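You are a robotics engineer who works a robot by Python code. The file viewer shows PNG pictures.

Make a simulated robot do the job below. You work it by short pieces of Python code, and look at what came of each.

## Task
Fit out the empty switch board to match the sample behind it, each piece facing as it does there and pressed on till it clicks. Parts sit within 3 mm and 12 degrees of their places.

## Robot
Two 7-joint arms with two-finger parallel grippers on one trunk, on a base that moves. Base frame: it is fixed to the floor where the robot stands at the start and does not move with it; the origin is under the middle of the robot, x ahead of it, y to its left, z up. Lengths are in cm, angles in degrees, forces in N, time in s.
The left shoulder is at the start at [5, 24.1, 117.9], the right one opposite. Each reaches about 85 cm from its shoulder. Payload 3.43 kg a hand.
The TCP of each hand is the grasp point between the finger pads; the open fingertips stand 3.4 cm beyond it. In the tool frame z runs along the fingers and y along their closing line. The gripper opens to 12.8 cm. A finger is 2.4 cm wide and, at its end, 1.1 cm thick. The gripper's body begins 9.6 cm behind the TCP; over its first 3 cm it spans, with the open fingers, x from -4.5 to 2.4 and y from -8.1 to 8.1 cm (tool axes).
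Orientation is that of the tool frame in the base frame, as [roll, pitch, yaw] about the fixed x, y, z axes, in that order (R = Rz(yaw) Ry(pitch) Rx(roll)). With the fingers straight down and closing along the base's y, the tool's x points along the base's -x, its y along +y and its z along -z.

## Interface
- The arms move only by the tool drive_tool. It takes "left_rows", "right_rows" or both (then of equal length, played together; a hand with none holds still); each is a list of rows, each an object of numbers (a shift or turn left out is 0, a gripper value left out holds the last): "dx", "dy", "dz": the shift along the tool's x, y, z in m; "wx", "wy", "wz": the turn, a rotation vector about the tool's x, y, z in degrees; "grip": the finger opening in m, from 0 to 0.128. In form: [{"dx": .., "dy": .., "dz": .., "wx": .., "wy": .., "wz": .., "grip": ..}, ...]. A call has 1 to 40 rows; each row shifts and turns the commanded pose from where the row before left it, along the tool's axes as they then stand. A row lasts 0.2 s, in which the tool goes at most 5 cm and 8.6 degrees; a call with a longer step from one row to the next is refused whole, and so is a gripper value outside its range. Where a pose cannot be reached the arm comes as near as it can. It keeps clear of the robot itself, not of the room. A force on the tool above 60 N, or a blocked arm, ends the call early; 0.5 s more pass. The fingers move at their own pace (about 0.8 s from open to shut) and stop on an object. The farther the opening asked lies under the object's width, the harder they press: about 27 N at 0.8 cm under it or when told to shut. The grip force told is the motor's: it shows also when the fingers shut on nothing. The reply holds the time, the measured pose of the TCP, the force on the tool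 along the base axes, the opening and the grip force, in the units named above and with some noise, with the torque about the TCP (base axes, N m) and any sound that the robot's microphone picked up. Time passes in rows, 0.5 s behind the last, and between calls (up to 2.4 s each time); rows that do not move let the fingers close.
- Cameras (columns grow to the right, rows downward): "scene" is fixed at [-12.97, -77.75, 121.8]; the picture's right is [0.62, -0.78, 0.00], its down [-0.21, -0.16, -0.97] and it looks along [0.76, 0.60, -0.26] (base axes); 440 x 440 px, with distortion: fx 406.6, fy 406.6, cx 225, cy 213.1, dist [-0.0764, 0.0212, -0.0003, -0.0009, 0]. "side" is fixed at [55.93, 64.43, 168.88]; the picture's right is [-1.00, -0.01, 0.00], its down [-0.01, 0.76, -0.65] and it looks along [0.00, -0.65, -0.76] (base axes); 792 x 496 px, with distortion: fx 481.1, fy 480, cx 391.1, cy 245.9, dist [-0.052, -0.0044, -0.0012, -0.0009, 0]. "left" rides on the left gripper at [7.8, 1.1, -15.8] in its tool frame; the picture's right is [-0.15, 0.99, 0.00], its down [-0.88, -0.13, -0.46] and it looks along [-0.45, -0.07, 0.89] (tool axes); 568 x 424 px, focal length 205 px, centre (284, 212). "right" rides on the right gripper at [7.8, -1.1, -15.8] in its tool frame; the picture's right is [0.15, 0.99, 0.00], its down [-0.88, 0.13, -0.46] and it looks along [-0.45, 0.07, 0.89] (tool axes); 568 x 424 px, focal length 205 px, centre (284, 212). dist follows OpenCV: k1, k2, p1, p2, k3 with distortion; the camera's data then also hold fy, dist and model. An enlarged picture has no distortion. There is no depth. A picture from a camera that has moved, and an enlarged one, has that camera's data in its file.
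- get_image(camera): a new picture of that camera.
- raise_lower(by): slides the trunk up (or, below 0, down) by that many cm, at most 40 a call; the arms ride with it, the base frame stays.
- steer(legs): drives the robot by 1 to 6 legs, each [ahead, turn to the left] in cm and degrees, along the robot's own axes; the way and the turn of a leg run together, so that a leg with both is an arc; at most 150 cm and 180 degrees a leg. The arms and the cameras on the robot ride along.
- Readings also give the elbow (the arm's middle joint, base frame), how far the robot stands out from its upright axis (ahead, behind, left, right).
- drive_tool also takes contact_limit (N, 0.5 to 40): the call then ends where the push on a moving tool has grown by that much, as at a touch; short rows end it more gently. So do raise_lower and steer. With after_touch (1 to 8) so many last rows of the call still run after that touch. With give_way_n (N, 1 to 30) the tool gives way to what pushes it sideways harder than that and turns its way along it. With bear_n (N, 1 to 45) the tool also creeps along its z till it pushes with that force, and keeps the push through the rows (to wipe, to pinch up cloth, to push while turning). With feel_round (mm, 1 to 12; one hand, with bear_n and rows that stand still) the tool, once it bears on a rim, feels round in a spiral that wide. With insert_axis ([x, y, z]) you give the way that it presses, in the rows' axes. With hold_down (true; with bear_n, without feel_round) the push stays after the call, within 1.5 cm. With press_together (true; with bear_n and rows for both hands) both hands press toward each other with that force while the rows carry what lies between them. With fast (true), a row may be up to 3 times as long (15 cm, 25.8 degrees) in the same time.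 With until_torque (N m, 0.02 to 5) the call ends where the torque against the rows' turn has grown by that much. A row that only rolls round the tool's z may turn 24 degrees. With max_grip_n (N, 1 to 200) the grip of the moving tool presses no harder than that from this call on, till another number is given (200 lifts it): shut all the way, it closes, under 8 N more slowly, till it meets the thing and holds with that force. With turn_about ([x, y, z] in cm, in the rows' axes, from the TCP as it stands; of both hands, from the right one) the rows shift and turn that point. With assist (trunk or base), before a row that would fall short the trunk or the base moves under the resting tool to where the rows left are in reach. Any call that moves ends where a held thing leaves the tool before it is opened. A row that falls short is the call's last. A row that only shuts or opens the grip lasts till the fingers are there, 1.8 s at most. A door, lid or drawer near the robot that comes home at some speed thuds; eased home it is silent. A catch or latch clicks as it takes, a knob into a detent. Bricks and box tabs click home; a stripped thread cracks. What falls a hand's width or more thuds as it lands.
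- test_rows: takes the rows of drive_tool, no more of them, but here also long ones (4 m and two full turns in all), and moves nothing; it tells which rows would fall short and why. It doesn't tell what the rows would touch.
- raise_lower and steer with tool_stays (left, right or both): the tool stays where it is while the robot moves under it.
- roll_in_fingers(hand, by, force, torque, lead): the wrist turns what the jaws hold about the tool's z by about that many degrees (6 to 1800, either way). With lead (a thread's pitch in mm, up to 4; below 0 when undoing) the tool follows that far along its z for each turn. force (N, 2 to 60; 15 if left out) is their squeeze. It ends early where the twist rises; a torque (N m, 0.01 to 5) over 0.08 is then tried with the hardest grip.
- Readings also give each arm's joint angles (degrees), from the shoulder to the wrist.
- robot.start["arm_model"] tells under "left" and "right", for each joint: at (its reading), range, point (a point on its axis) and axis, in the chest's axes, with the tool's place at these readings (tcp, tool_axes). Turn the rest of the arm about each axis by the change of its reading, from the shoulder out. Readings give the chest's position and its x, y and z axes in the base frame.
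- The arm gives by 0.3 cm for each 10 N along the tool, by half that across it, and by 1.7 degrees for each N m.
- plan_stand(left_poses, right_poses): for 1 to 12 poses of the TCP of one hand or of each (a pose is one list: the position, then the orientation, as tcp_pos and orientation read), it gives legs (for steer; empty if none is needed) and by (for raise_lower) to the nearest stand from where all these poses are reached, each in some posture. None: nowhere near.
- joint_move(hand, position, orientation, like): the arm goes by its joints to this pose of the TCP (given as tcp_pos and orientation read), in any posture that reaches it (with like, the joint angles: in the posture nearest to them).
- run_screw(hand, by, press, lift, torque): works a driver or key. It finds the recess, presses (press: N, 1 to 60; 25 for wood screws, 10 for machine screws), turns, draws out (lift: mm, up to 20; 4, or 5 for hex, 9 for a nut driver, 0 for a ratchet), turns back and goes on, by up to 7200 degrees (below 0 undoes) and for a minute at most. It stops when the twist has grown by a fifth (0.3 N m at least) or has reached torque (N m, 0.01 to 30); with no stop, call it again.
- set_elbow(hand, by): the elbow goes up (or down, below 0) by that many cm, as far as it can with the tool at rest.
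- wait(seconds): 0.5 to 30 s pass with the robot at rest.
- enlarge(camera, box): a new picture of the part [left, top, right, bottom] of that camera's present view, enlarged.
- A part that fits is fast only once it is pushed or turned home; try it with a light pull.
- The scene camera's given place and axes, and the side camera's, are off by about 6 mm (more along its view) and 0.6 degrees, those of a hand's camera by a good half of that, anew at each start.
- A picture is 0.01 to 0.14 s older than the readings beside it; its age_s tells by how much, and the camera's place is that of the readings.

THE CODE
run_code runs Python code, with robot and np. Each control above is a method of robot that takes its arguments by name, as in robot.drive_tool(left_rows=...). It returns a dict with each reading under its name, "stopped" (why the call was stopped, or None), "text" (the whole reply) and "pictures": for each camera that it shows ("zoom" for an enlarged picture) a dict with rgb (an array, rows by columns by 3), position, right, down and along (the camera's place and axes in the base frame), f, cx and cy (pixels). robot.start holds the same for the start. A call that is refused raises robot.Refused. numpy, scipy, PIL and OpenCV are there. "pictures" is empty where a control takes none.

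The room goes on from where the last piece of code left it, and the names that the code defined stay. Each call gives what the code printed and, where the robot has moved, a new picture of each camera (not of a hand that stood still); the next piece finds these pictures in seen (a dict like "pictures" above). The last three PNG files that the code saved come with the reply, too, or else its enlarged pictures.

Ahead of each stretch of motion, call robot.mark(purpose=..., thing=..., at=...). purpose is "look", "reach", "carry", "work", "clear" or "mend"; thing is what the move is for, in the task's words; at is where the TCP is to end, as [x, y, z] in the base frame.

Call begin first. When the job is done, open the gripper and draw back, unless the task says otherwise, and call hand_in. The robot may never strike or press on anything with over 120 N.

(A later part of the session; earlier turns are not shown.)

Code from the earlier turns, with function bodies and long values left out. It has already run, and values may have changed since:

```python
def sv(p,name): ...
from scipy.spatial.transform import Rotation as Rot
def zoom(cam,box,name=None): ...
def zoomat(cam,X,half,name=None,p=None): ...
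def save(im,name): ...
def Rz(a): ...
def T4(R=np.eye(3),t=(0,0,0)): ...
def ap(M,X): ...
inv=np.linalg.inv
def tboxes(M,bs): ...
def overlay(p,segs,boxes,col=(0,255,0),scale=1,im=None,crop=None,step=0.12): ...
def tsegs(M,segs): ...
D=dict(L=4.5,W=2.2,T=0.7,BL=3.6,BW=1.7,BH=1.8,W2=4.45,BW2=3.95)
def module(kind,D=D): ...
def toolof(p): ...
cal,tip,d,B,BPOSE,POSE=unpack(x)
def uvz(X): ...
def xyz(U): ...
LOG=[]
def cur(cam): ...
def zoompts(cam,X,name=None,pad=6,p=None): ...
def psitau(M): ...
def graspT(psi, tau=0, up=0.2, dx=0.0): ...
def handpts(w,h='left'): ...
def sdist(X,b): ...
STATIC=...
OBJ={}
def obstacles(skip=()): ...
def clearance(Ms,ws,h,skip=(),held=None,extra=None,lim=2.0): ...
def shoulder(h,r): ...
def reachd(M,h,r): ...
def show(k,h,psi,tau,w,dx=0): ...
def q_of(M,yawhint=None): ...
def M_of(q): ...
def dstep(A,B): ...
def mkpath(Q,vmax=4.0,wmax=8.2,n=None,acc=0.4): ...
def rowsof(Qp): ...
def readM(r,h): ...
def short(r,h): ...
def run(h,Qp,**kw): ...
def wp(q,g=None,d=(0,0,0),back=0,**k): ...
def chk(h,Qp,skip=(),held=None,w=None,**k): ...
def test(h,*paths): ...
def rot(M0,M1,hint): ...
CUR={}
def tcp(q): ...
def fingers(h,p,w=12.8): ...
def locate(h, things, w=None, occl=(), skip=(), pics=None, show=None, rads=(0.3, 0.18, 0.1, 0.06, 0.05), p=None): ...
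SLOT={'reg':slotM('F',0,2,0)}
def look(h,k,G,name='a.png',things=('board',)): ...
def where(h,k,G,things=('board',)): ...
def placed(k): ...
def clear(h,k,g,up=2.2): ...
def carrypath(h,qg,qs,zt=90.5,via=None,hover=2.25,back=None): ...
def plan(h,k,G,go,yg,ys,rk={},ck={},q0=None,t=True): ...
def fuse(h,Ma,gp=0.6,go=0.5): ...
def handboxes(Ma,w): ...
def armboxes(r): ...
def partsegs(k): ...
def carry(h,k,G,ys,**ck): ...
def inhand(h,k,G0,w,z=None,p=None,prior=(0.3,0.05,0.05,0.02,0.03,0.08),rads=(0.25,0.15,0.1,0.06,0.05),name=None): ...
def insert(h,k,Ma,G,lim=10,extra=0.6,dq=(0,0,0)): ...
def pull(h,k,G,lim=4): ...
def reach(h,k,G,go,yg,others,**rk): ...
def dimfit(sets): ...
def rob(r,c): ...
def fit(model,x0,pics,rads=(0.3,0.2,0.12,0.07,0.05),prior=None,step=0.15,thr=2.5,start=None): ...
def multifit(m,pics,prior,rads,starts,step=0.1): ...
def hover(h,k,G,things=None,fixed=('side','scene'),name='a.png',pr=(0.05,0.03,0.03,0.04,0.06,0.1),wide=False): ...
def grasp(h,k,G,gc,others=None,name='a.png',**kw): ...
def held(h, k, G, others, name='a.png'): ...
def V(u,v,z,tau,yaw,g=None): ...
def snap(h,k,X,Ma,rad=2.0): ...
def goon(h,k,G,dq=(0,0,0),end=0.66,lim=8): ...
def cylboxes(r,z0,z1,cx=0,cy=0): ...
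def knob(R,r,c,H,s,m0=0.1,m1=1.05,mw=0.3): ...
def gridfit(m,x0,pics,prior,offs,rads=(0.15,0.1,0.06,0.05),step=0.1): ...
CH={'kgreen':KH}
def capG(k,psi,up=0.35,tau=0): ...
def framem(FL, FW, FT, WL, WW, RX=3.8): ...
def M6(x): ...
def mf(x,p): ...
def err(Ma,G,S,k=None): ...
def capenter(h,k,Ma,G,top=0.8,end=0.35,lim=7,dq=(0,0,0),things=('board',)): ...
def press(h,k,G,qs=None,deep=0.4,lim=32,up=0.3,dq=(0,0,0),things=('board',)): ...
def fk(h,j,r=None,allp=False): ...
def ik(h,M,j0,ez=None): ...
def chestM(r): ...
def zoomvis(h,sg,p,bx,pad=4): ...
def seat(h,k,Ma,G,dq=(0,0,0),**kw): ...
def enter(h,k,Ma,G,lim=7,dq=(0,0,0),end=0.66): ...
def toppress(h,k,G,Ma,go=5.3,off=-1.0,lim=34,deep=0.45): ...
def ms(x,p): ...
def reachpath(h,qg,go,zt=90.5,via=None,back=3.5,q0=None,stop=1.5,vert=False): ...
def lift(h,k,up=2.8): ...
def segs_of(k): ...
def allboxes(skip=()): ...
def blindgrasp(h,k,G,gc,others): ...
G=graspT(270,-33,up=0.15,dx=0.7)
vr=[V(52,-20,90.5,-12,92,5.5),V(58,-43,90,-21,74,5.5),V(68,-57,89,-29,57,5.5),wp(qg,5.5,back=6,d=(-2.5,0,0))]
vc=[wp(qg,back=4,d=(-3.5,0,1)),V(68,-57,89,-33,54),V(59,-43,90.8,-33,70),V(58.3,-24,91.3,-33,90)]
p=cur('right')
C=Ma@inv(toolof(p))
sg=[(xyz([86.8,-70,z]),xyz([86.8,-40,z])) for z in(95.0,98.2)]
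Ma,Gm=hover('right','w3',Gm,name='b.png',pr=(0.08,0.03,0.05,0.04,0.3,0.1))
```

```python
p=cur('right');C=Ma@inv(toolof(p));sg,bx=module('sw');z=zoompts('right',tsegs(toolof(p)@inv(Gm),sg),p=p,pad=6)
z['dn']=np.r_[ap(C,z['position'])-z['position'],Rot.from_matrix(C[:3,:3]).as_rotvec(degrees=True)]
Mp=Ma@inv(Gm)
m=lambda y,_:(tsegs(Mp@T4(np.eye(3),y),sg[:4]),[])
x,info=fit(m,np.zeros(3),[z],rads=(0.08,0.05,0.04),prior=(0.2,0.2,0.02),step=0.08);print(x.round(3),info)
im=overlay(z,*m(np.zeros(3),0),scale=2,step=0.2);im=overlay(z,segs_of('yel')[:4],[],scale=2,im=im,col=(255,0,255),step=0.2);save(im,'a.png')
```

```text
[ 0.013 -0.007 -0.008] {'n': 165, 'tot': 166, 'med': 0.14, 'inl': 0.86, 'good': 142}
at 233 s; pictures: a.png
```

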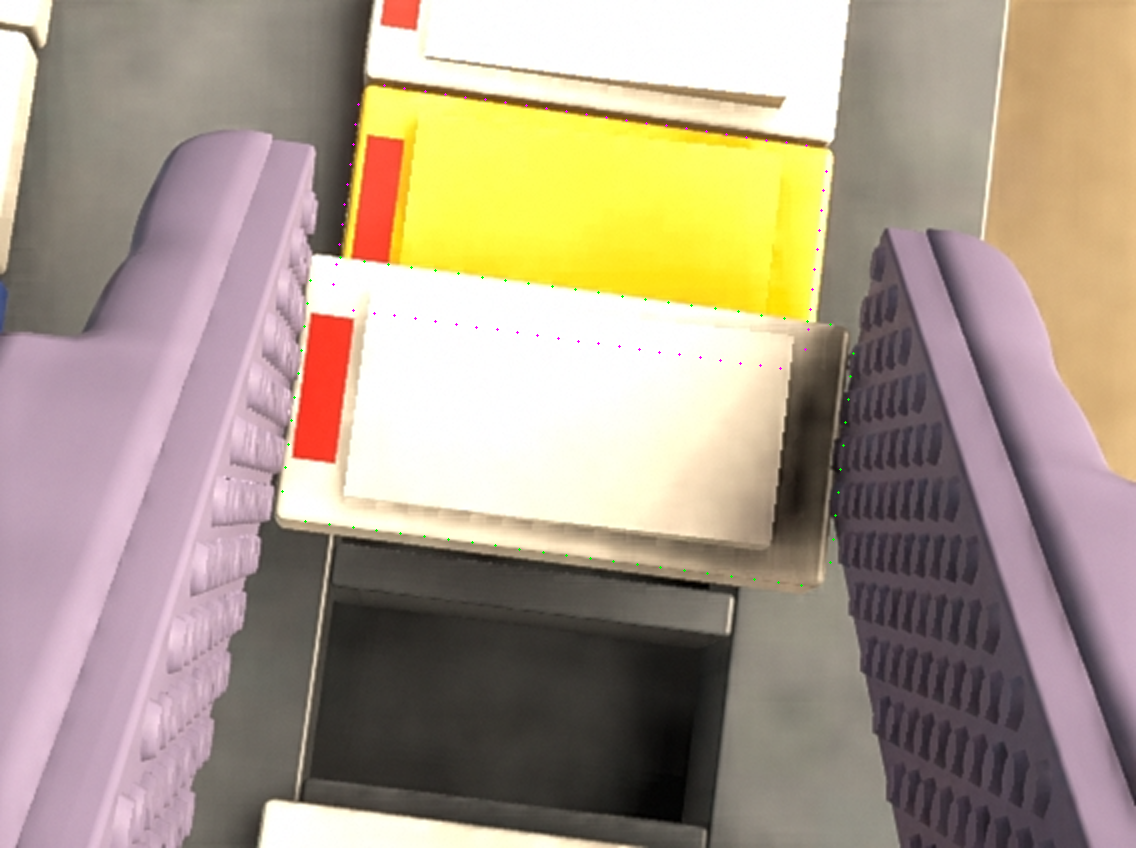

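```python
r,Ma=seat('right','w3',Ma,Gm,dq=(0.03,-0.01,0))
```

```text
t 234.9 right tip [ 58.37 -16.31  86.38] ori [179.9, -32.9, 96.2] F [0.8, -1.9, 2.6] T [-0.07, 0.01, 0.01] w 4.37 gf 26.9 j [83.5, 53.1, -99.4, 116.0, -87.2, 47.8, -23.9] chest 117.77 | ["right joints allow a turn about the tool's z of: [220.0, -140.0]", 'stops so far: 3']
locate [-0.    0.09  0.17  0.01  0.01 -0.02] n 263 med 0.14 inl 1.0
part against slot: body bottom [-0.08  0.02 -1.03] rpy [0.16 0.26 0.06]
t 237.5 right tip [ 58.42 -16.22  85.74] ori [-179.8, -33.0, 96.0] F [2.0, 2.1, -4.8] T [0.11, -0.1, -0.05] w 4.37 gf 26.6 j [82.5, 53.1, -99.5, 115.6, -87.7, 47.2, -24.3] chest 117.76 | ["right joints allow a turn about the tool's z of: [220.0, -140.0]", 'heard: snap', 'stops so far: 3']
locate [ 0.05 -0.08  0.12 -0.    0.   -0.01] n 181 med 0.19 inl 1.0
part against slot: body bottom [-0.09  0.32 -1.75] rpy [0.04 0.03 0.04]
at 238 s; pictures: scene, right, side, c.png
```

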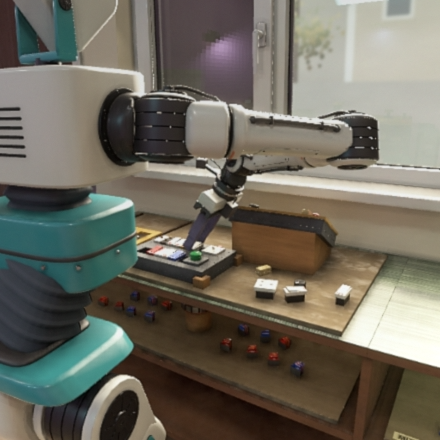

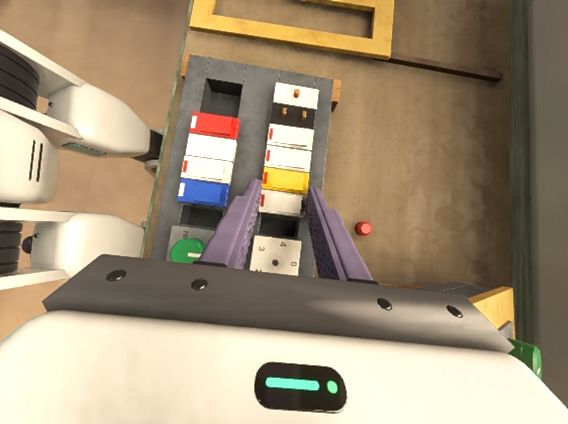

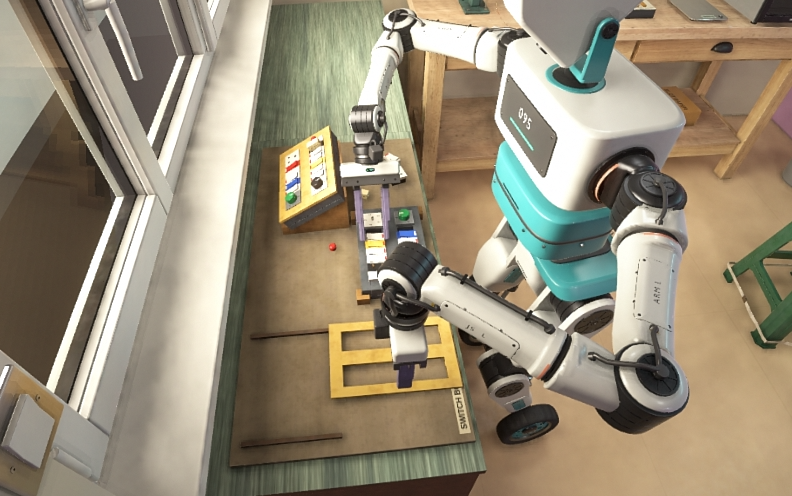

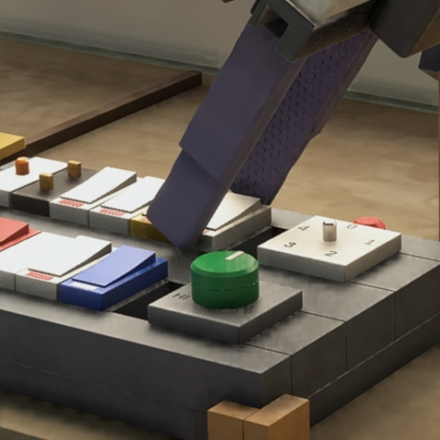

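```python
placed('w3')
def onboard(): return [k for k in OBJ if k in SLOT and OBJ[k][0] is SLOT[k]]
def boardcheck(Ms=()):
    zs=[zoom('side',[345,200,445,255]),zoom('side',[345,250,445,305]),zoom('scene',[120,225,240,295])]
    ks=onboard();sg=np.vstack([segs_of('board')]+[segs_of(k) for k in ks if k not in CH]);bx=allboxes()+armboxes(LOG[-1])
    for h in('left','right'): bx=bx+handboxes(readM(LOG[-1],h),LOG[-1][h+'_grip_width'])
    c=BPOSE[:3]
    def m(y,p):
        M=T4(Rz(y[3]),c-Rz(y[3])@c+y[:3]);return tsegs(M,sg),tboxes(M,bx)
    x,info=fit(m,np.zeros(4),zs,rads=(0.15,0.08,0.05),prior=(1,1,1,2),step=0.3);print('board moved by',uvz(x[:3]).round(3),x[3].round(2),info);return zs,m,x
zs,m,x=boardcheck()
Ma,_=locate('right',['board','ind','fh','red','blue','reg'],w=4.4);err(Ma,Gm,SLOT['w3'])
G=graspT(180,0,up=0.22)
P1=plan('right','w2',G,3.4,137,6,q0=wp(CUR['right'],back=2.4),rk=dict(zt=89.5),ck=dict(zt=90.8,hover=3.0))
```

```text
board moved by [ 0.035 -0.054  0.033] -0.16 {'n': 995, 'tot': 1064, 'med': 0.47, 'inl': 0.89, 'good': 883}
locate [-0.    0.23  0.06  0.01  0.02  0.  ] n 654 med 0.45 inl 1.0
part against slot: body bottom [-0.07  0.01 -1.8 ] rpy [0.03 0.02 0.05]
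yaws 96 137 6
12 rows; clearance {'w3': (1.5, 0.0), 'w2': (0.97, 12.0)} reach 35.1
20 rows; clearance {'sock': (1.57, 0.5), 'reg': (0.55, 20.0), 'w3': (0.49, 20.0), 'board': (1.19, 20.0)} reach 38.7
seated {'board': (0.22, 0), 'w3': (-0.22, 0), 'yel': (0.56, 0), 'reg': (-0.22, 0)}
TEST: every row is in reach
at 238 s; pictures: scene, side, 670_zoom.png, 671_zoom.png, 672_zoom.png
```

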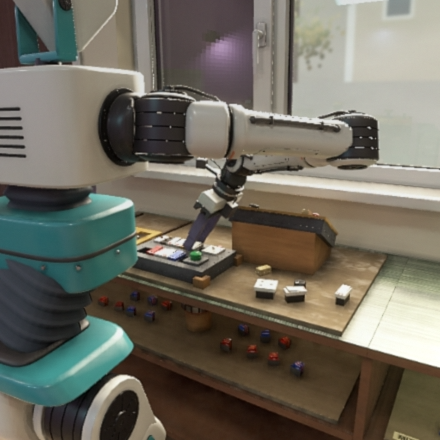

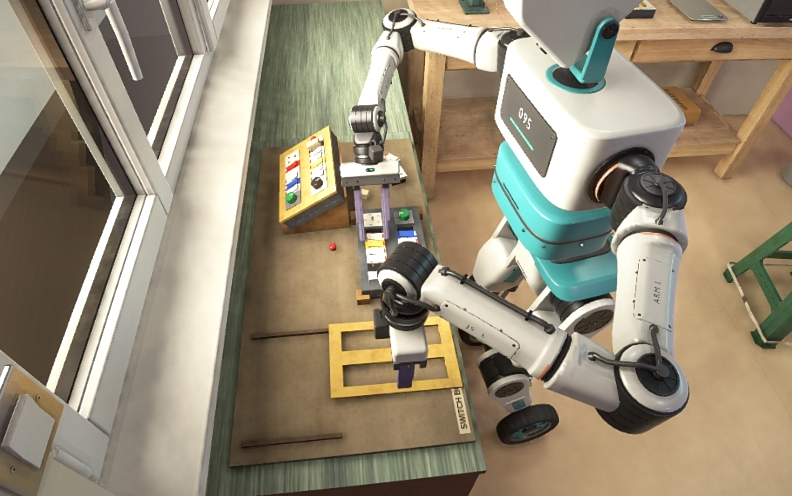

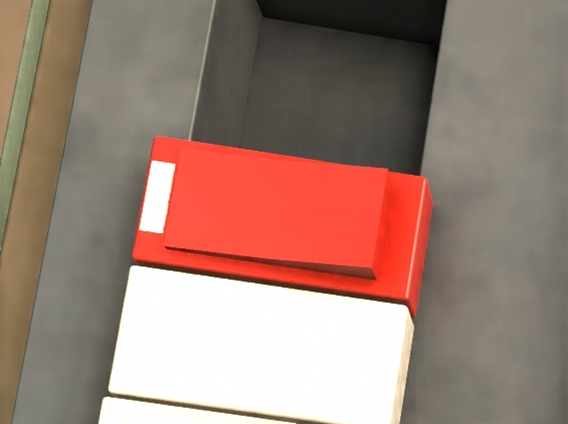

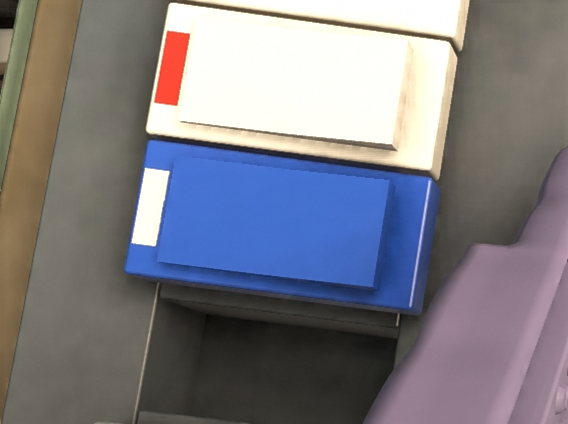

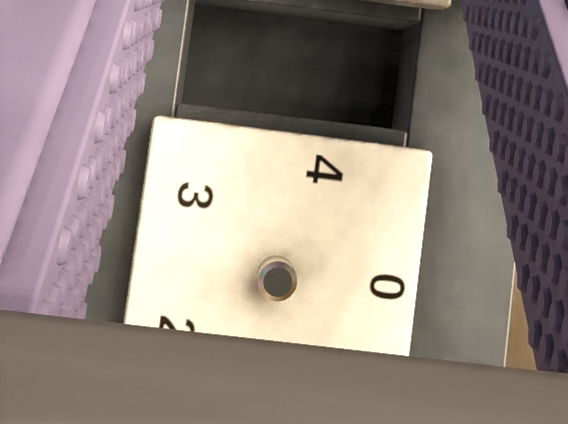

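```python
def reboard(x):
    c=BPOSE[:3].copy();M=T4(Rz(x[3]),c-Rz(x[3])@c+[x[0],x[1],0]);on=onboard()
    BPOSE[:3]=ap(M,c);BPOSE[3]+=x[3]
    for k in SLOT: SLOT[k]=M@SLOT[k]
    for k in on: placed(k)
    STATIC['board']=tboxes(M,STATIC['board'][:1])+STATIC['board'][1:]
reboard(x)
r=clear('right','w3',5.4,up=2.4)
Ma,pics=reach('right','w2',G,3.4,137,['sock','w1','board'],zt=89.5)
for k in('kblack','fuse'): snap('right',k,OBJ[k][0][:3,3],Ma,2)
Gm=grasp('right','w2',G,1.1,others=['sock','w1','board'])
assert abs(LOG[-1]['right_grip_width']-2.08)<0.1
r=carry('right','w2',Gm,6,zt=90.8,hover=3.0)
zs,m,x=boardcheck();reboard(x)
Ma,Gm=hover('right','w2',Gm,name='b.png',things=['board','reg','w3','yel','w5']);fuse('right',Ma,0,0)
```

```text
t 239.6 right tip [ 58.27 -17.71  87.98] ori [-179.9, -33.0, 96.0] F [0.3, 0.3, 0.1] T [-0.04, -0.03, 0.0] w 5.39 gf 0.1 j [84.5, 56.2, -97.6, 117.5, -84.5, 50.1, -25.9] chest 117.77 | ["right joints allow a turn about the tool's z of: [200.0, -140.0]", 'stops so far: 3']
12 rows; clearance {'sample': (1.78, 1.0), 'w3': (1.7, 0.0), 'w2': (0.97, 12.0)} reach 35.2
t 242.4 right tip [ 50.85 -47.86  84.83] ori [-179.9, 0.1, 137.1] F [0.2, 0.5, 0.5] T [0.0, 0.01, -0.02] w 3.48 gf 0.0 j [85.3, 91.7, -99.2, 130.7, -99.2, 79.4, -83.3] chest 118.06 | ["right joints allow a turn about the tool's z of: [250.0, -80.0]", 'stops so far: 3']
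locate [-0.06  0.05  0.11  0.01  0.   -0.  ] n 344 med 0.27 inl 1.0
actual-believed uvz [ 0.02 -0.06  0.13] rpy [ 0.03 -0.01 -0.13]
t 244.0 right tip [ 50.85 -47.77  83.05] ori [-180.0, 0.1, 137.4] F [-0.7, -0.7, 0.2] T [-0.01, 0.0, 0.03] w 2.07 gf 26.8 j [83.0, 90.8, -100.7, 129.9, -101.5, 76.5, -82.9] chest 118.06 | ["right joints allow a turn about the tool's z of: [250.0, -90.0]", 'stops so far: 3']
locate [ 0.13  0.15  0.02 -0.01  0.01 -0.02] n 156 med 0.24 inl 1.0
actual-believed uvz [-0.03  0.03 -0.11] rpy [ 0.03 -0.05  0.14]
held [-0.03 -0.03  0.    0.01  0.02 -0.15] {'n': 140, 'tot': 142, 'med': 0.34, 'inl': 0.9, 'good': 126} against plan [-0.07 -0.03 -0.1 ] tau -0.05
20 rows; clearance {'sock': (1.63, 0.5), 'w3': (0.49, 20.0), 'reg': (0.55, 20.0), 'board': (1.19, 20.0)} reach 38.8
t 248.4 right tip [ 58.59 -19.4   87.69] ori [179.9, -0.2, 6.2] F [-0.4, 0.4, -0.3] T [0.05, -0.03, 0.0] w 2.08 gf 27.4 j [92.4, 32.4, -98.2, 108.9, -90.5, 82.9, 84.2] chest 117.65 | ["right joints allow a turn about the tool's z of: [90.0, -250.0]", 'stops so far: 3']
board moved by [-0.     0.012  0.029] 0.08 {'n': 1073, 'tot': 1185, 'med': 0.47, 'inl': 0.87, 'good': 934}
locate [ 0.01 -0.18  0.04 -0.    0.02  0.02] n 587 med 0.3 inl 1.0
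all cams [ 0.01  0.01  0.01  0.01  0.07 -0.23] {'n': 491, 'tot': 555, 'med': 0.37, 'inl': 0.9, 'good': 440}
part against slot: body bottom [-0.07 -0.04  1.02] rpy [-0.03  0.21  0.29]
actual-believed uvz [ 0.06  0.06 -0.16] rpy [ 0.03 -0.14  0.15]
at 248 s; pictures: scene, right, side, a.png, b.png
```

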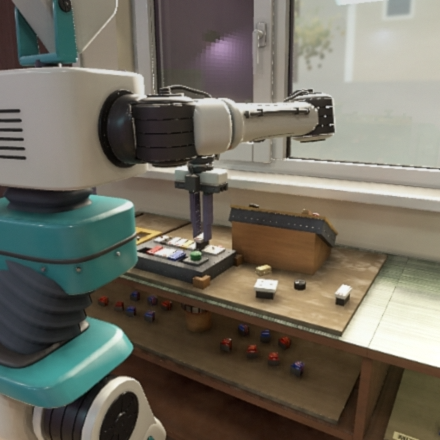

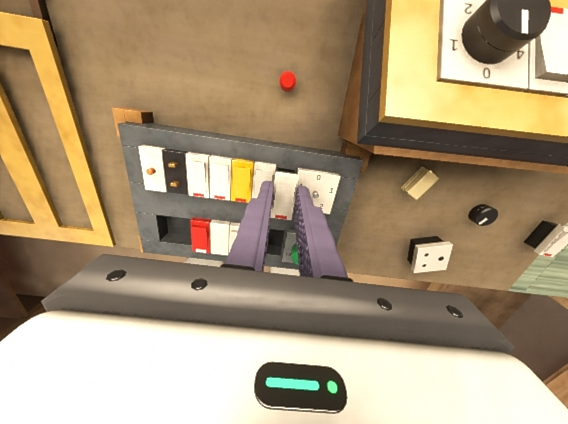

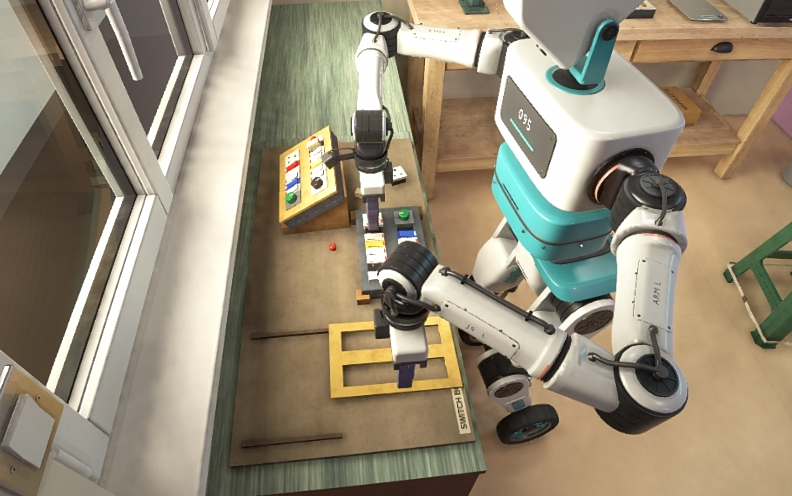

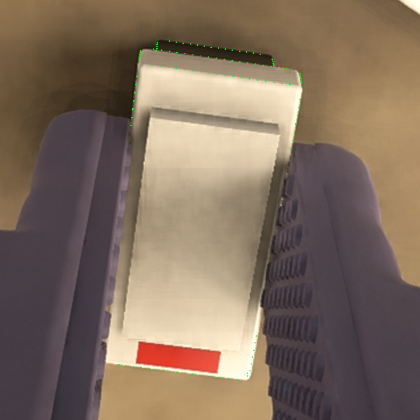

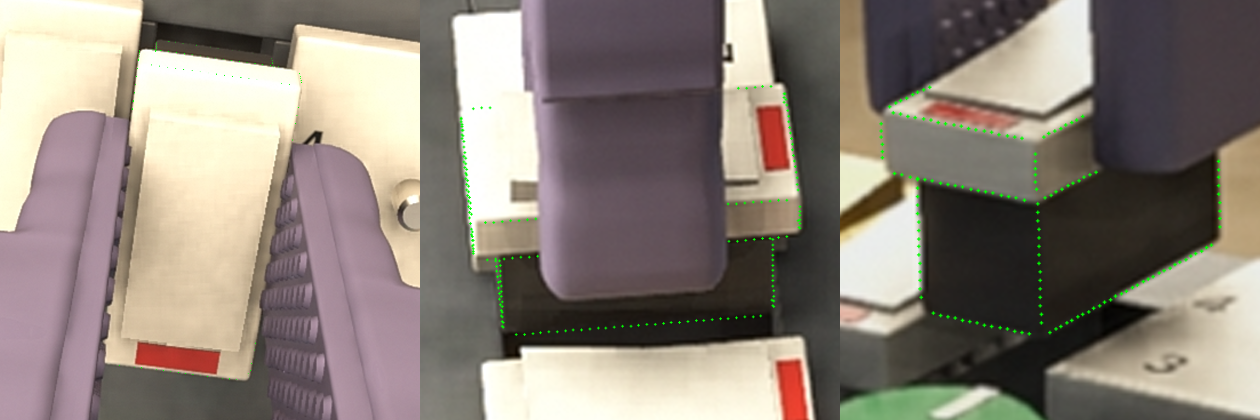

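```python
def where(h,k,G,things=None):
    w=LOG[-1][h+'_grip_width'];p=cur(h)
    things=[t for t in (things if things and len(things)>1 else ['board','ind','fh','yel','red','blue','reg','dim']) if t!=k]
    Ma,pics=locate(h,list(things),w=w,skip=(k,),occl=tboxes(toolof(p)@inv(G),OBJ[k][1]),p=p)
    err(Ma,G,SLOT[k],k);return Ma
r,Ma,qs=enter('right','w2',Ma,Gm,lim=9,end=1.15)
print(CUR['right'][2]-qs[2])
if CUR['right'][2]-qs[2]<1.42: r=toppress('right','w2',Gm,Ma,go=2.9)
```

```text
t 249.9 right tip [ 58.41 -19.38  86.25] ori [179.8, 0.2, 5.7] F [0.1, 0.6, 1.8] T [0.02, -0.03, 0.0] w 2.08 gf 27.0 j [90.8, 32.1, -99.1, 108.2, -91.9, 81.8, 84.6] chest 117.65 | ["right joints allow a turn about the tool's z of: [80.0, -250.0]", 'stops so far: 3']
locate [ 0.06 -0.13 -0.01 -0.   -0.02 -0.04] n 710 med 0.52 inl 1.0
part against slot: body bottom [ 0.06 -0.   -0.59] rpy [ 0.2  -0.35 -0.2 ]
1.1549069121719526
t 252.3 right tip [ 57.17 -19.35  87.55] ori [179.8, 0.2, 5.7] F [0.8, 0.2, -0.2] T [0.02, 0.02, 0.0] w 0.0 gf 21.4 j [92.1, 32.8, -98.0, 111.2, -90.7, 83.2, 86.8] chest 117.65 | ["right joints allow a turn about the tool's z of: [80.0, -250.0]", 'stops so far: 3']
t 254.7 right tip [ 57.38 -19.42  85.84] ori [179.7, -0.2, 5.6] F [-2.5, -3.4, 12.2] T [-0.08, -0.05, -0.02] w 0.0 gf 21.5 j [90.2, 32.4, -99.2, 110.6, -93.2, 81.8, 86.9] chest 117.49 | ["right joints allow a turn about the tool's z of: [80.0, -250.0]", 'heard: snap', 'stops so far: 3']
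locate [ 0.   -0.05  0.05 -0.01  0.   -0.03] n 229 med 0.15 inl 1.0
tip against the head top [-1.05 -0.02  0.43]
at 255 s; pictures: scene, right, side, c.png
```

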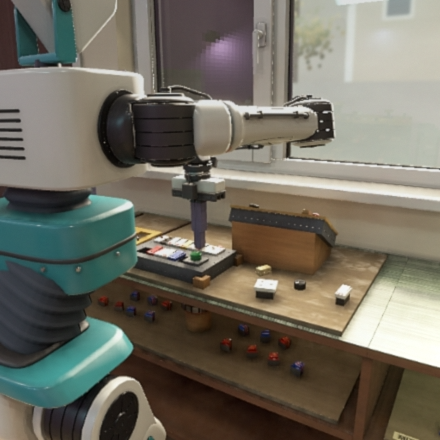

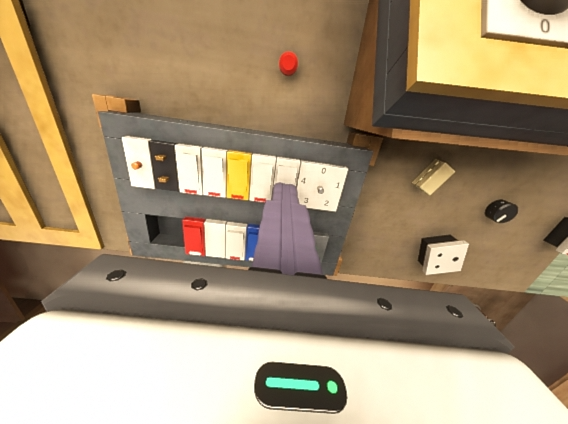

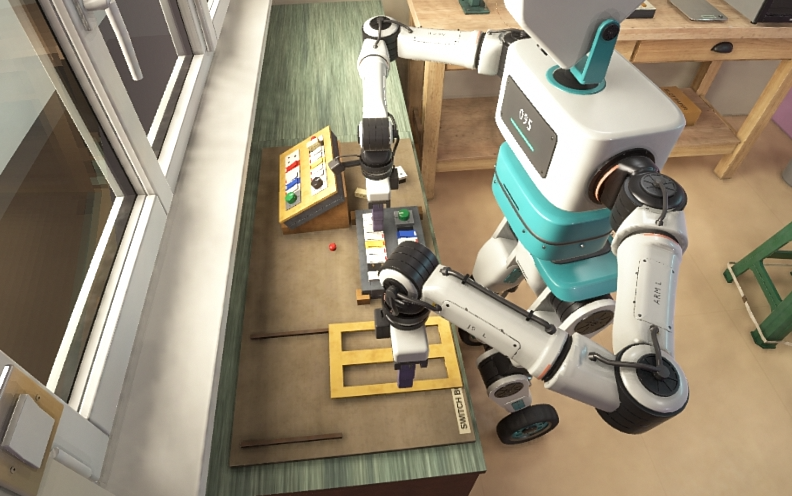

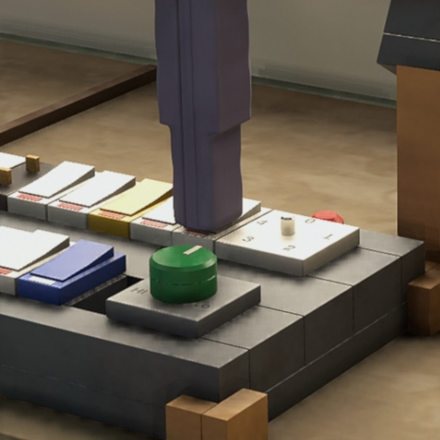

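```python
for k in('lens','fuse','kblack'): pass
r=lift('right','w2')
G=graspT(90,0,up=0.25)
P1=plan('right','sock',G,5.7,23,96,rk=dict(zt=89),ck=dict(zt=91,hover=2.9))
Ma,pics=reach('right','sock',G,5.7,23,['w1','board'],zt=89)
for k in('kblack','fuse'): snap('right',k,OBJ[k][0][:3,3],Ma,2)
Gm=grasp('right','sock',G,3.4,others=['w1','board'])
assert abs(LOG[-1]['right_grip_width']-4.4)<0.12
r=carry('right','sock',Gm,96,zt=91,hover=2.9)
zs,m,x=boardcheck();reboard(x)
Ma,Gm=hover('right','sock',Gm,name='b.png',things=['board','ind','fh','red','w4']);fuse('right',Ma,0,0)
```

```text
t 255.8 right tip [ 57.22 -19.35  88.09] ori [179.8, 0.0, 5.6] F [-0.2, 0.6, 0.1] T [-0.02, -0.03, -0.04] w 0.0 gf 21.1 j [92.3, 32.8, -97.2, 111.3, -90.2, 84.0, 86.8] chest 117.69 | ["right joints allow a turn about the tool's z of: [80.0, -250.0]", 'stops so far: 3']
yaws 6 23 96
10 rows; clearance {'sock': (1.18, 10.0)} reach 37.9
15 rows; clearance {'kgreen': (1.96, 6.5), 'red': (0.47, 15.0), 'board': (1.09, 15.0)} reach 40.6
seated {'board': (0.25, 0), 'ind': (1.35, 0), 'red': (1.25, 0), 'w4': (1.74, 0), 'fh': (1.35, 0)}
TEST: every row is in reach
10 rows; clearance {'sock': (1.18, 10.0)} reach 37.9
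t 258.1 right tip [ 50.24 -41.39  84.77] ori [-180.0, 0.6, 22.4] F [0.3, 0.4, -0.4] T [0.01, -0.04, 0.02] w 5.64 gf 0.1 j [86.0, 80.8, -101.0, 134.8, -100.7, 80.4, 46.6] chest 118.38 | ["right joints allow a turn about the tool's z of: [120.0, -220.0]", 'stops so far: 3']
locate [ 0.05 -0.02  0.05  0.07  0.    0.04] n 366 med 0.28 inl 1.0
actual-believed uvz [-0.26 -0.1   0.11] rpy [ 0.04  0.61 -0.25]
t 259.9 right tip [ 50.53 -41.28  83.28] ori [-179.9, 0.2, 22.2] F [-0.1, -0.5, 0.0] T [0.02, 0.01, -0.04] w 4.38 gf 26.2 j [83.8, 80.0, -102.1, 133.7, -103.4, 77.8, 46.9] chest 118.38 | ["right joints allow a turn about the tool's z of: [120.0, -220.0]", 'stops so far: 3']
locate [0.12 0.13 0.05 0.04 0.   0.07] n 188 med 0.29 inl 1.0
actual-believed uvz [0.06 0.04 0.02] rpy [-0.    0.26 -0.27]
held [-0.02 -0.02  0.   -0.01 -0.01  0.16] {'n': 240, 'tot': 240, 'med': 0.29, 'inl': 0.93, 'good': 223} against plan [-0.09 -0.02  0.02] tau 0.26
15 rows; clearance {'kgreen': (1.94, 9.0), 'red': (0.47, 15.0), 'board': (1.09, 15.0)} reach 40.8
t 263.4 right tip [50.58 -6.89 87.86] ori [179.9, 0.3, 96.1] F [0.7, 0.3, 0.6] T [0.01, -0.01, 0.02] w 4.38 gf 25.9 j [88.1, 9.0, -94.8, 104.2, -93.2, 85.8, 13.3] chest 118.52 | ["right joints allow a turn about the tool's z of: [160.0, -180.0]", 'stops so far: 3']
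board moved by [ 0.003 -0.02   0.031] -0.01 {'n': 970, 'tot': 1105, 'med': 0.48, 'inl': 0.88, 'good': 853}
locate [ 0.03  0.06 -0.1  -0.02  0.01  0.07] n 307 med 0.48 inl 1.0
all cams [ 0.03 -0.   -0.08 -0.01 -0.05  0.02] {'n': 468, 'tot': 514, 'med': 0.38, 'inl': 0.88, 'good': 411}
part against slot: body bottom [-0.15  0.08  1.04] rpy [-0.22 -0.25 -0.28]
actual-believed uvz [-0.15  0.04 -0.13] rpy [-0.24  0.17 -0.27]
at 263 s; pictures: scene, right, side, a.png, b.png
```

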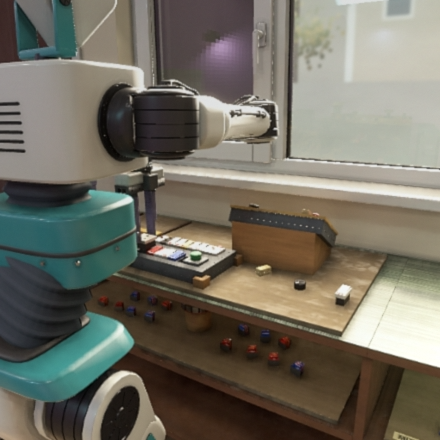

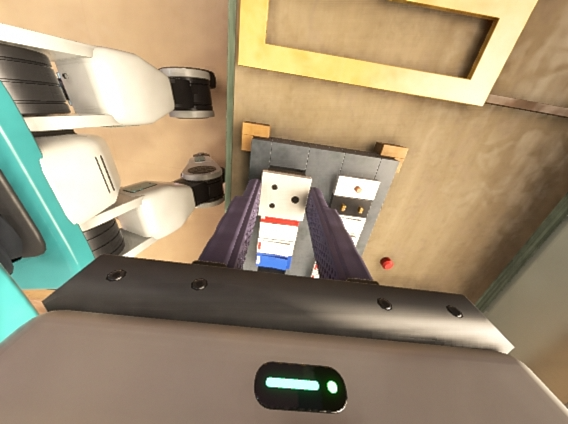

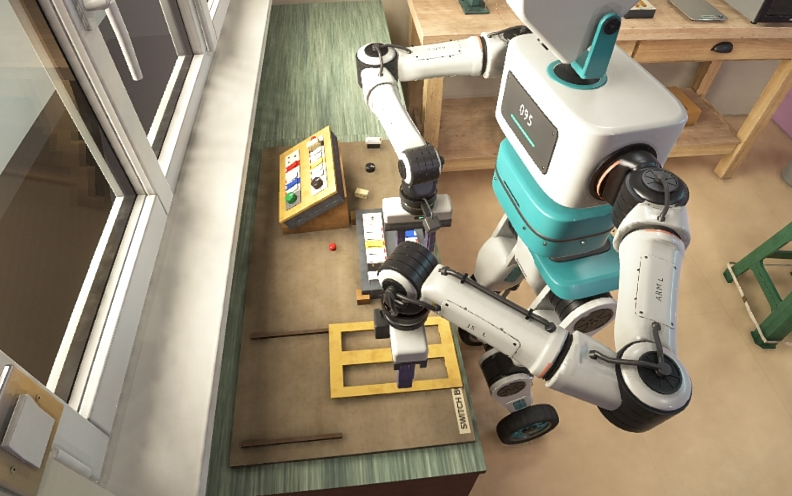

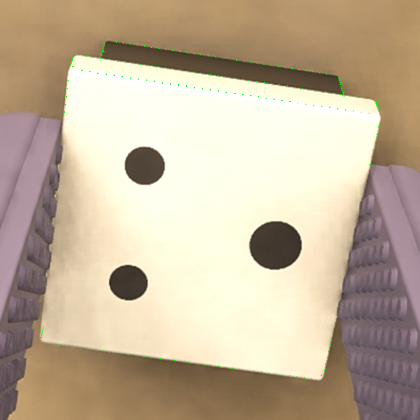

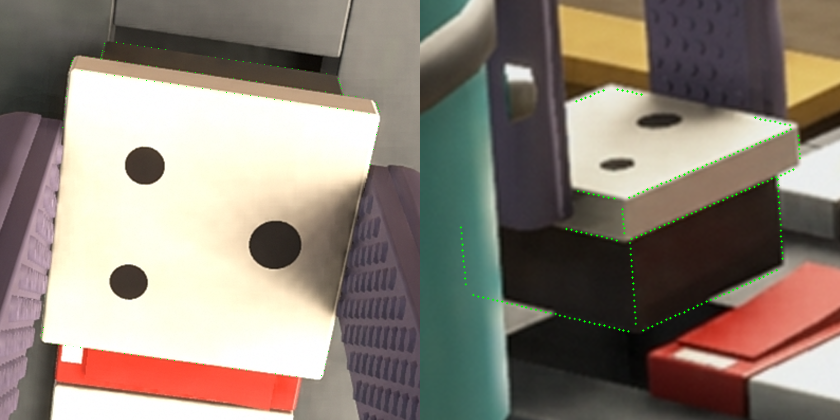

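```python
on=onboard()
for k in SLOT: SLOT[k]=T4(np.eye(3),(0,0,0.035))@SLOT[k]
for k in on: placed(k)
Ma,Gm=hover('right','sock',Gm,name='b.png',things=['board','ind','fh','red','w4'])
r,Ma=seat('right','sock',Ma,Gm,up=0.27)
```

```text
locate [ 0.03  0.07 -0.06 -0.02  0.01  0.07] n 314 med 0.5 inl 1.0
all cams [-0.01 -0.    0.02 -0.01 -0.    0.01] {'n': 469, 'tot': 516, 'med': 0.36, 'inl': 0.93, 'good': 434}
part against slot: body bottom [-0.15  0.07  1.03] rpy [-0.23 -0.27 -0.28]
t 265.3 right tip [50.82 -6.95 85.67] ori [-179.6, 0.1, 96.4] F [-3.2, -0.2, 0.3] T [-0.03, 0.13, -0.02] w 4.38 gf 25.4 j [85.9, 9.4, -96.6, 103.1, -95.2, 83.9, 11.8] chest 118.52 | ["right joints allow a turn about the tool's z of: [160.0, -180.0]", 'stops so far: 3']
locate [-0.04  0.07 -0.07 -0.03  0.02  0.07] n 293 med 0.47 inl 1.0
part against slot: body bottom [-0.01 -0.04 -1.15] rpy [-0.01  0.36  0.11]
t 267.9 right tip [50.89 -6.88 85.25] ori [-179.5, 0.0, 96.4] F [-3.0, 0.5, -1.0] T [-0.02, 0.16, -0.07] w 4.38 gf 26.5 j [85.4, 9.3, -96.9, 102.9, -95.7, 83.4, 11.7] chest 118.52 | ["right joints allow a turn about the tool's z of: [160.0, -180.0]", 'stops so far: 3']
locate [-0.06 -0.01 -0.07  0.01 -0.01 -0.  ] n 263 med 0.26 inl 1.0
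part against slot: body bottom [ 0.   -0.01 -1.67] rpy [0.19 0.37 0.18]
at 268 s; pictures: scene, right, side, b.png, c.png
```

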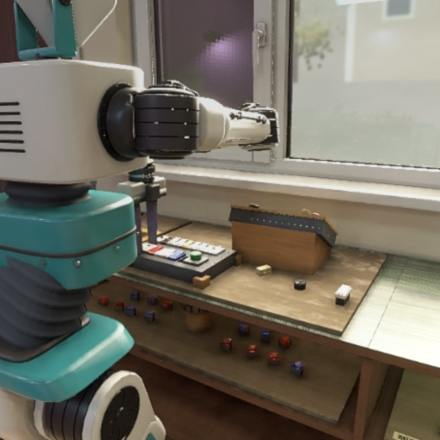

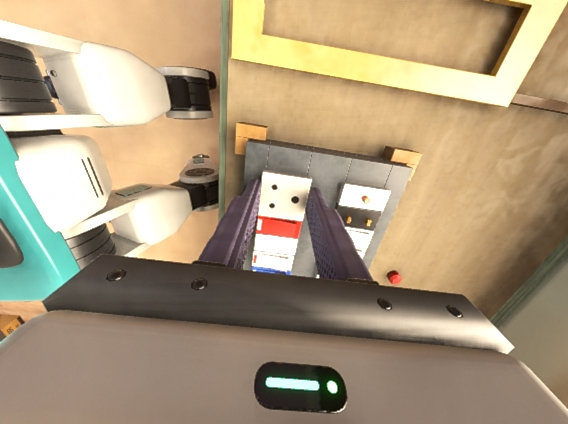

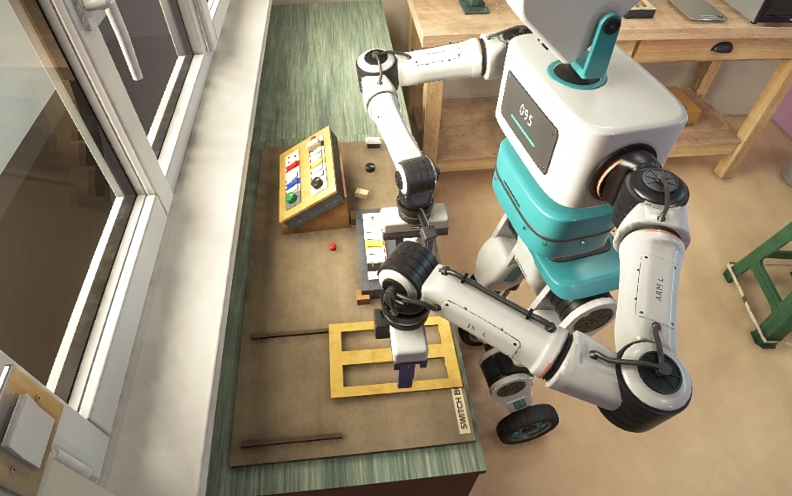

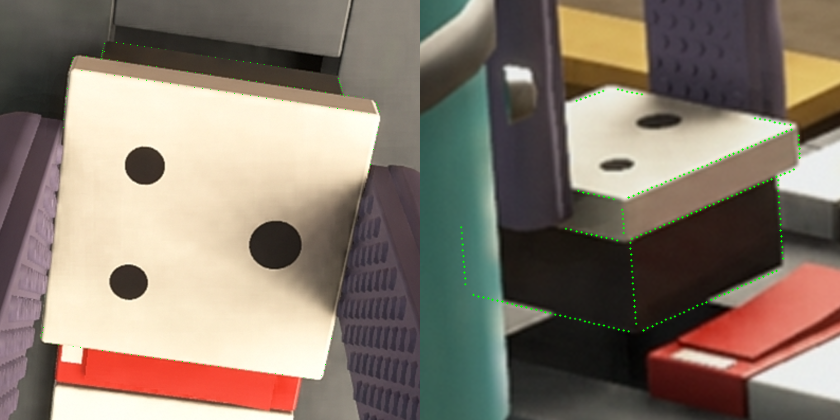

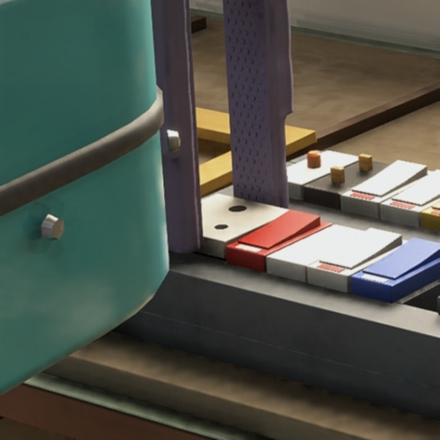

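```python
qs=q_of(SLOT['sock']@Gm,96);print(CUR['right'][2]-qs[2], 'tips over the underside',round(inv(Gm)[2,3]+D['T']-3.4,2))
r,Ma=press('right','sock',Gm,qs,deep=0.8,lim=34,up=0.35,dq=(-0.07,0,0))
sv(zoomat('scene',SLOT['sock'][:3,3],37),'c.png')
```

```text
0.269999999999996 tips over the underside 0.22
t 270.5 right tip [50.86 -6.9  85.2 ] ori [-179.5, -0.1, 96.5] F [-2.6, 1.9, -6.6] T [0.13, 0.17, -0.04] w 4.38 gf 25.9 j [85.3, 9.5, -96.9, 103.1, -95.8, 83.3, 11.7] chest 118.52 | ["right joints allow a turn about the tool's z of: [160.0, -180.0]", 'heard: snap', 'stops so far: 3']
locate [ 0.06  0.03 -0.26  0.01 -0.01 -0.01] n 258 med 0.4 inl 1.0
part against slot: body bottom [-0.05  0.01 -1.83] rpy [0.29 0.52 0.13]
at 271 s; pictures: scene, side, c.png
```

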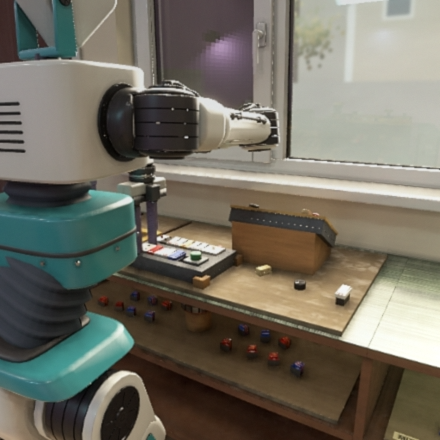

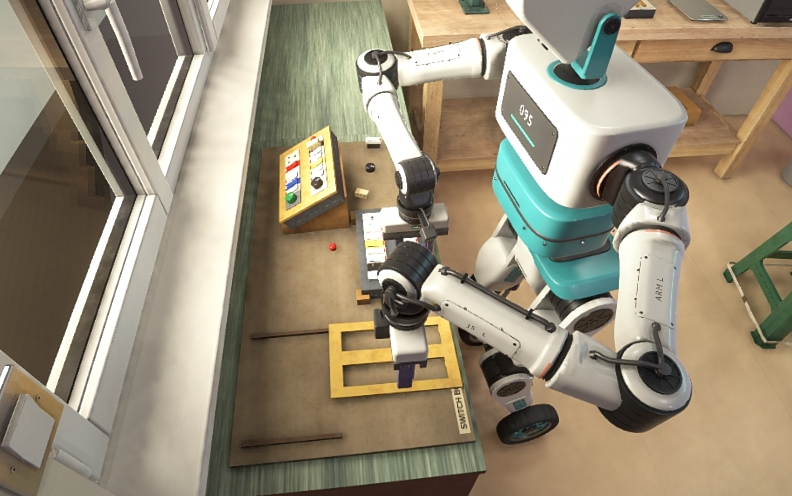

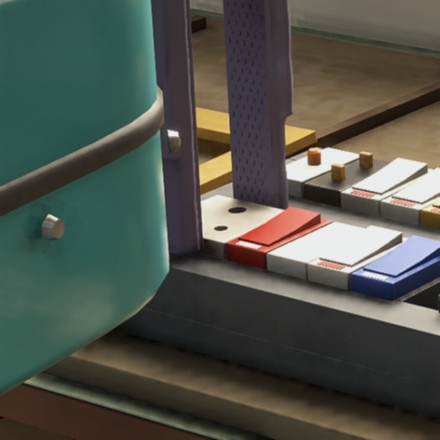

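```python
q=CUR['right'].copy();r=run('right',np.array([q,wp(q,d=(0,0,-0.18)),wp(q,d=(0,0,-0.33))]))
r=clear('right','sock',5.4)
zs,m,x=boardcheck();reboard(x)
G=graspT(270,0,up=0.22)
P1=plan('right','w1',G,5.7,93,96,rk=dict(zt=90),ck=dict(zt=91.3,hover=3.0))
Ma,pics=reach('right','w1',G,5.7,93,['sample'],zt=90)
for k in('kblack',): snap('right',k,OBJ[k][0][:3,3],Ma,2)
```

```text
t 271.1 right tip [50.89 -6.94 85.06] ori [-179.5, 0.1, 96.5] F [-2.7, 1.9, -4.1] T [0.02, 0.04, -0.04] w 4.38 gf 26.0 j [85.2, 9.3, -97.1, 102.9, -96.0, 83.3, 11.8] chest 118.53 | ["right joints allow a turn about the tool's z of: [160.0, -180.0]", 'stops so far: 3']
t 273.0 right tip [50.81 -6.9  87.3 ] ori [-179.5, 0.1, 96.5] F [-0.2, -1.4, 0.2] T [0.01, 0.01, 0.01] w 5.4 gf 0.0 j [87.2, 9.5, -95.0, 103.5, -93.5, 85.3, 11.8] chest 118.52 | ["right joints allow a turn about the tool's z of: [160.0, -180.0]", 'stops so far: 3']
board moved by [0.039 0.009 0.011] -0.03 {'n': 1008, 'tot': 1105, 'med': 0.32, 'inl': 0.9, 'good': 908}
yaws 96 93 96
16 rows; clearance {'sock': (1.73, 0.0), 'red': (1.86, 0.5), 'w1': (1.15, 16.0)} reach 40.8
14 rows; clearance {'kgreen': (1.04, 12.5), 'dim': (0.55, 14.0), 'blue': (0.49, 14.0), 'board': (1.23, 14.0)} reach 37.5
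seated {'board': (0.25, 0), 'w2': (1.35, 0), 'w3': (1.35, 0), 'reg': (1.35, 0), 'dim': (0.61, 0), 'blue': (0.61, 0)}
TEST: every row is in reach
16 rows; clearance {'sock': (1.73, 0.0), 'red': (1.86, 0.5), 'w1': (1.15, 16.0)} reach 40.8
t 276.6 right tip [ 55.75 -56.37  84.68] ori [-180.0, 0.0, 93.0] F [0.5, -0.6, 0.7] T [0.0, 0.0, -0.02] w 5.7 gf 0.2 j [80.7, 93.2, -92.6, 112.7, -94.2, 78.9, -59.1] chest 117.92 | ["right joints allow a turn about the tool's z of: [230.0, -110.0]", 'stops so far: 3']
locate [ 0.11  0.14  0.13  0.01 -0.    0.  ] n 126 med 0.31 inl 1.0
actual-believed uvz [ 0.34  0.18 -0.02] rpy [0.16 0.06 0.27]
at 277 s; pictures: scene, right, side, a.png
```

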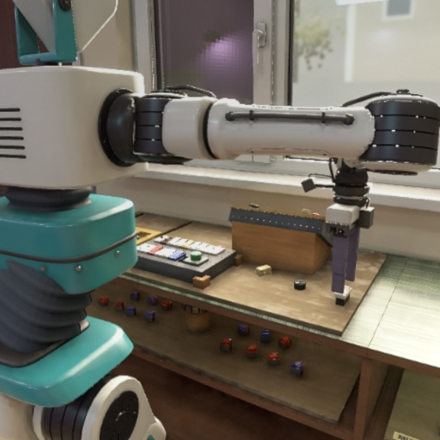

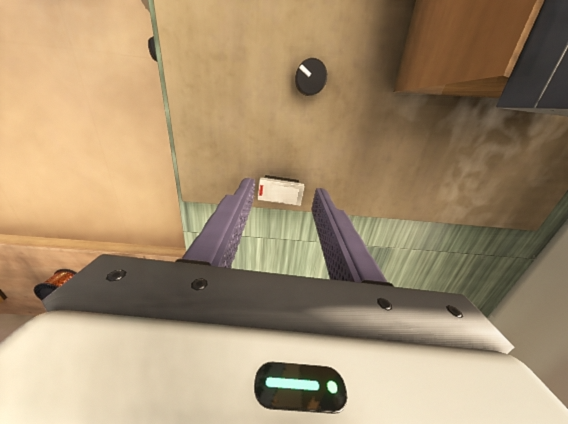

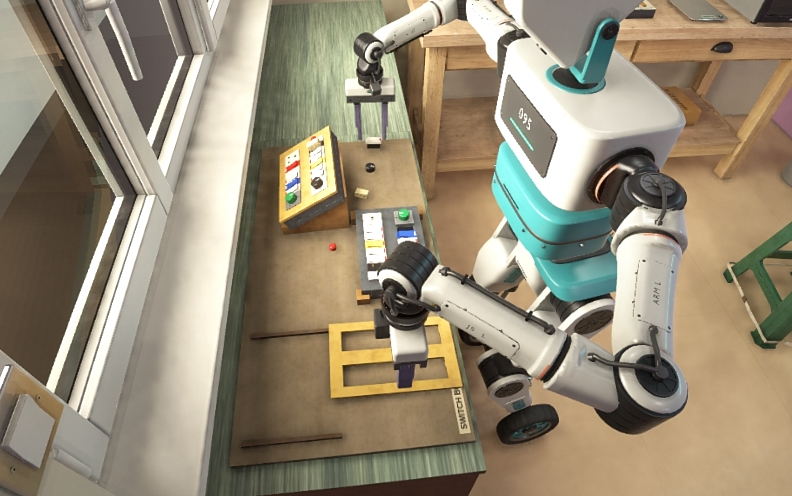

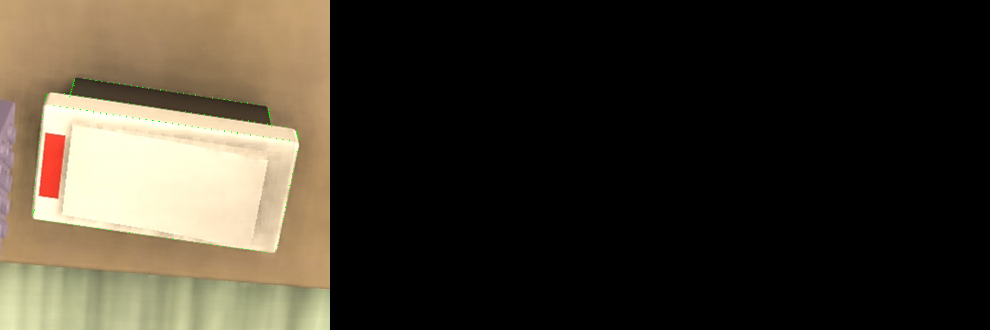

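```python
import inspect
Gm=grasp('right','w1',G,3.4,others=['w1'])
```

```text
t 278.4 right tip [ 55.6  -56.77  83.14] ori [-180.0, 0.1, 93.0] F [-0.3, 0.8, -0.7] T [-0.01, -0.03, 0.01] w 4.4 gf 26.4 j [79.1, 93.3, -93.8, 112.3, -95.2, 76.3, -59.3] chest 117.92 | ["right joints allow a turn about the tool's z of: [230.0, -110.0]", 'stops so far: 3']
locate [ 0.06  0.15  0.02  0.01 -0.    0.  ] n 105 med 0.31 inl 1.0
actual-believed uvz [ 0.02 -0.06  0.09] rpy [0.08 0.21 0.28]
held [-0.   -0.02  0.   -0.01 -0.01  0.16] {'n': 197, 'tot': 197, 'med': 0.3, 'inl': 0.97, 'good': 192} against plan [ 0.06 -0.02  0.1 ] tau 0.21
at 278 s; pictures: scene, right, side, a.png
```

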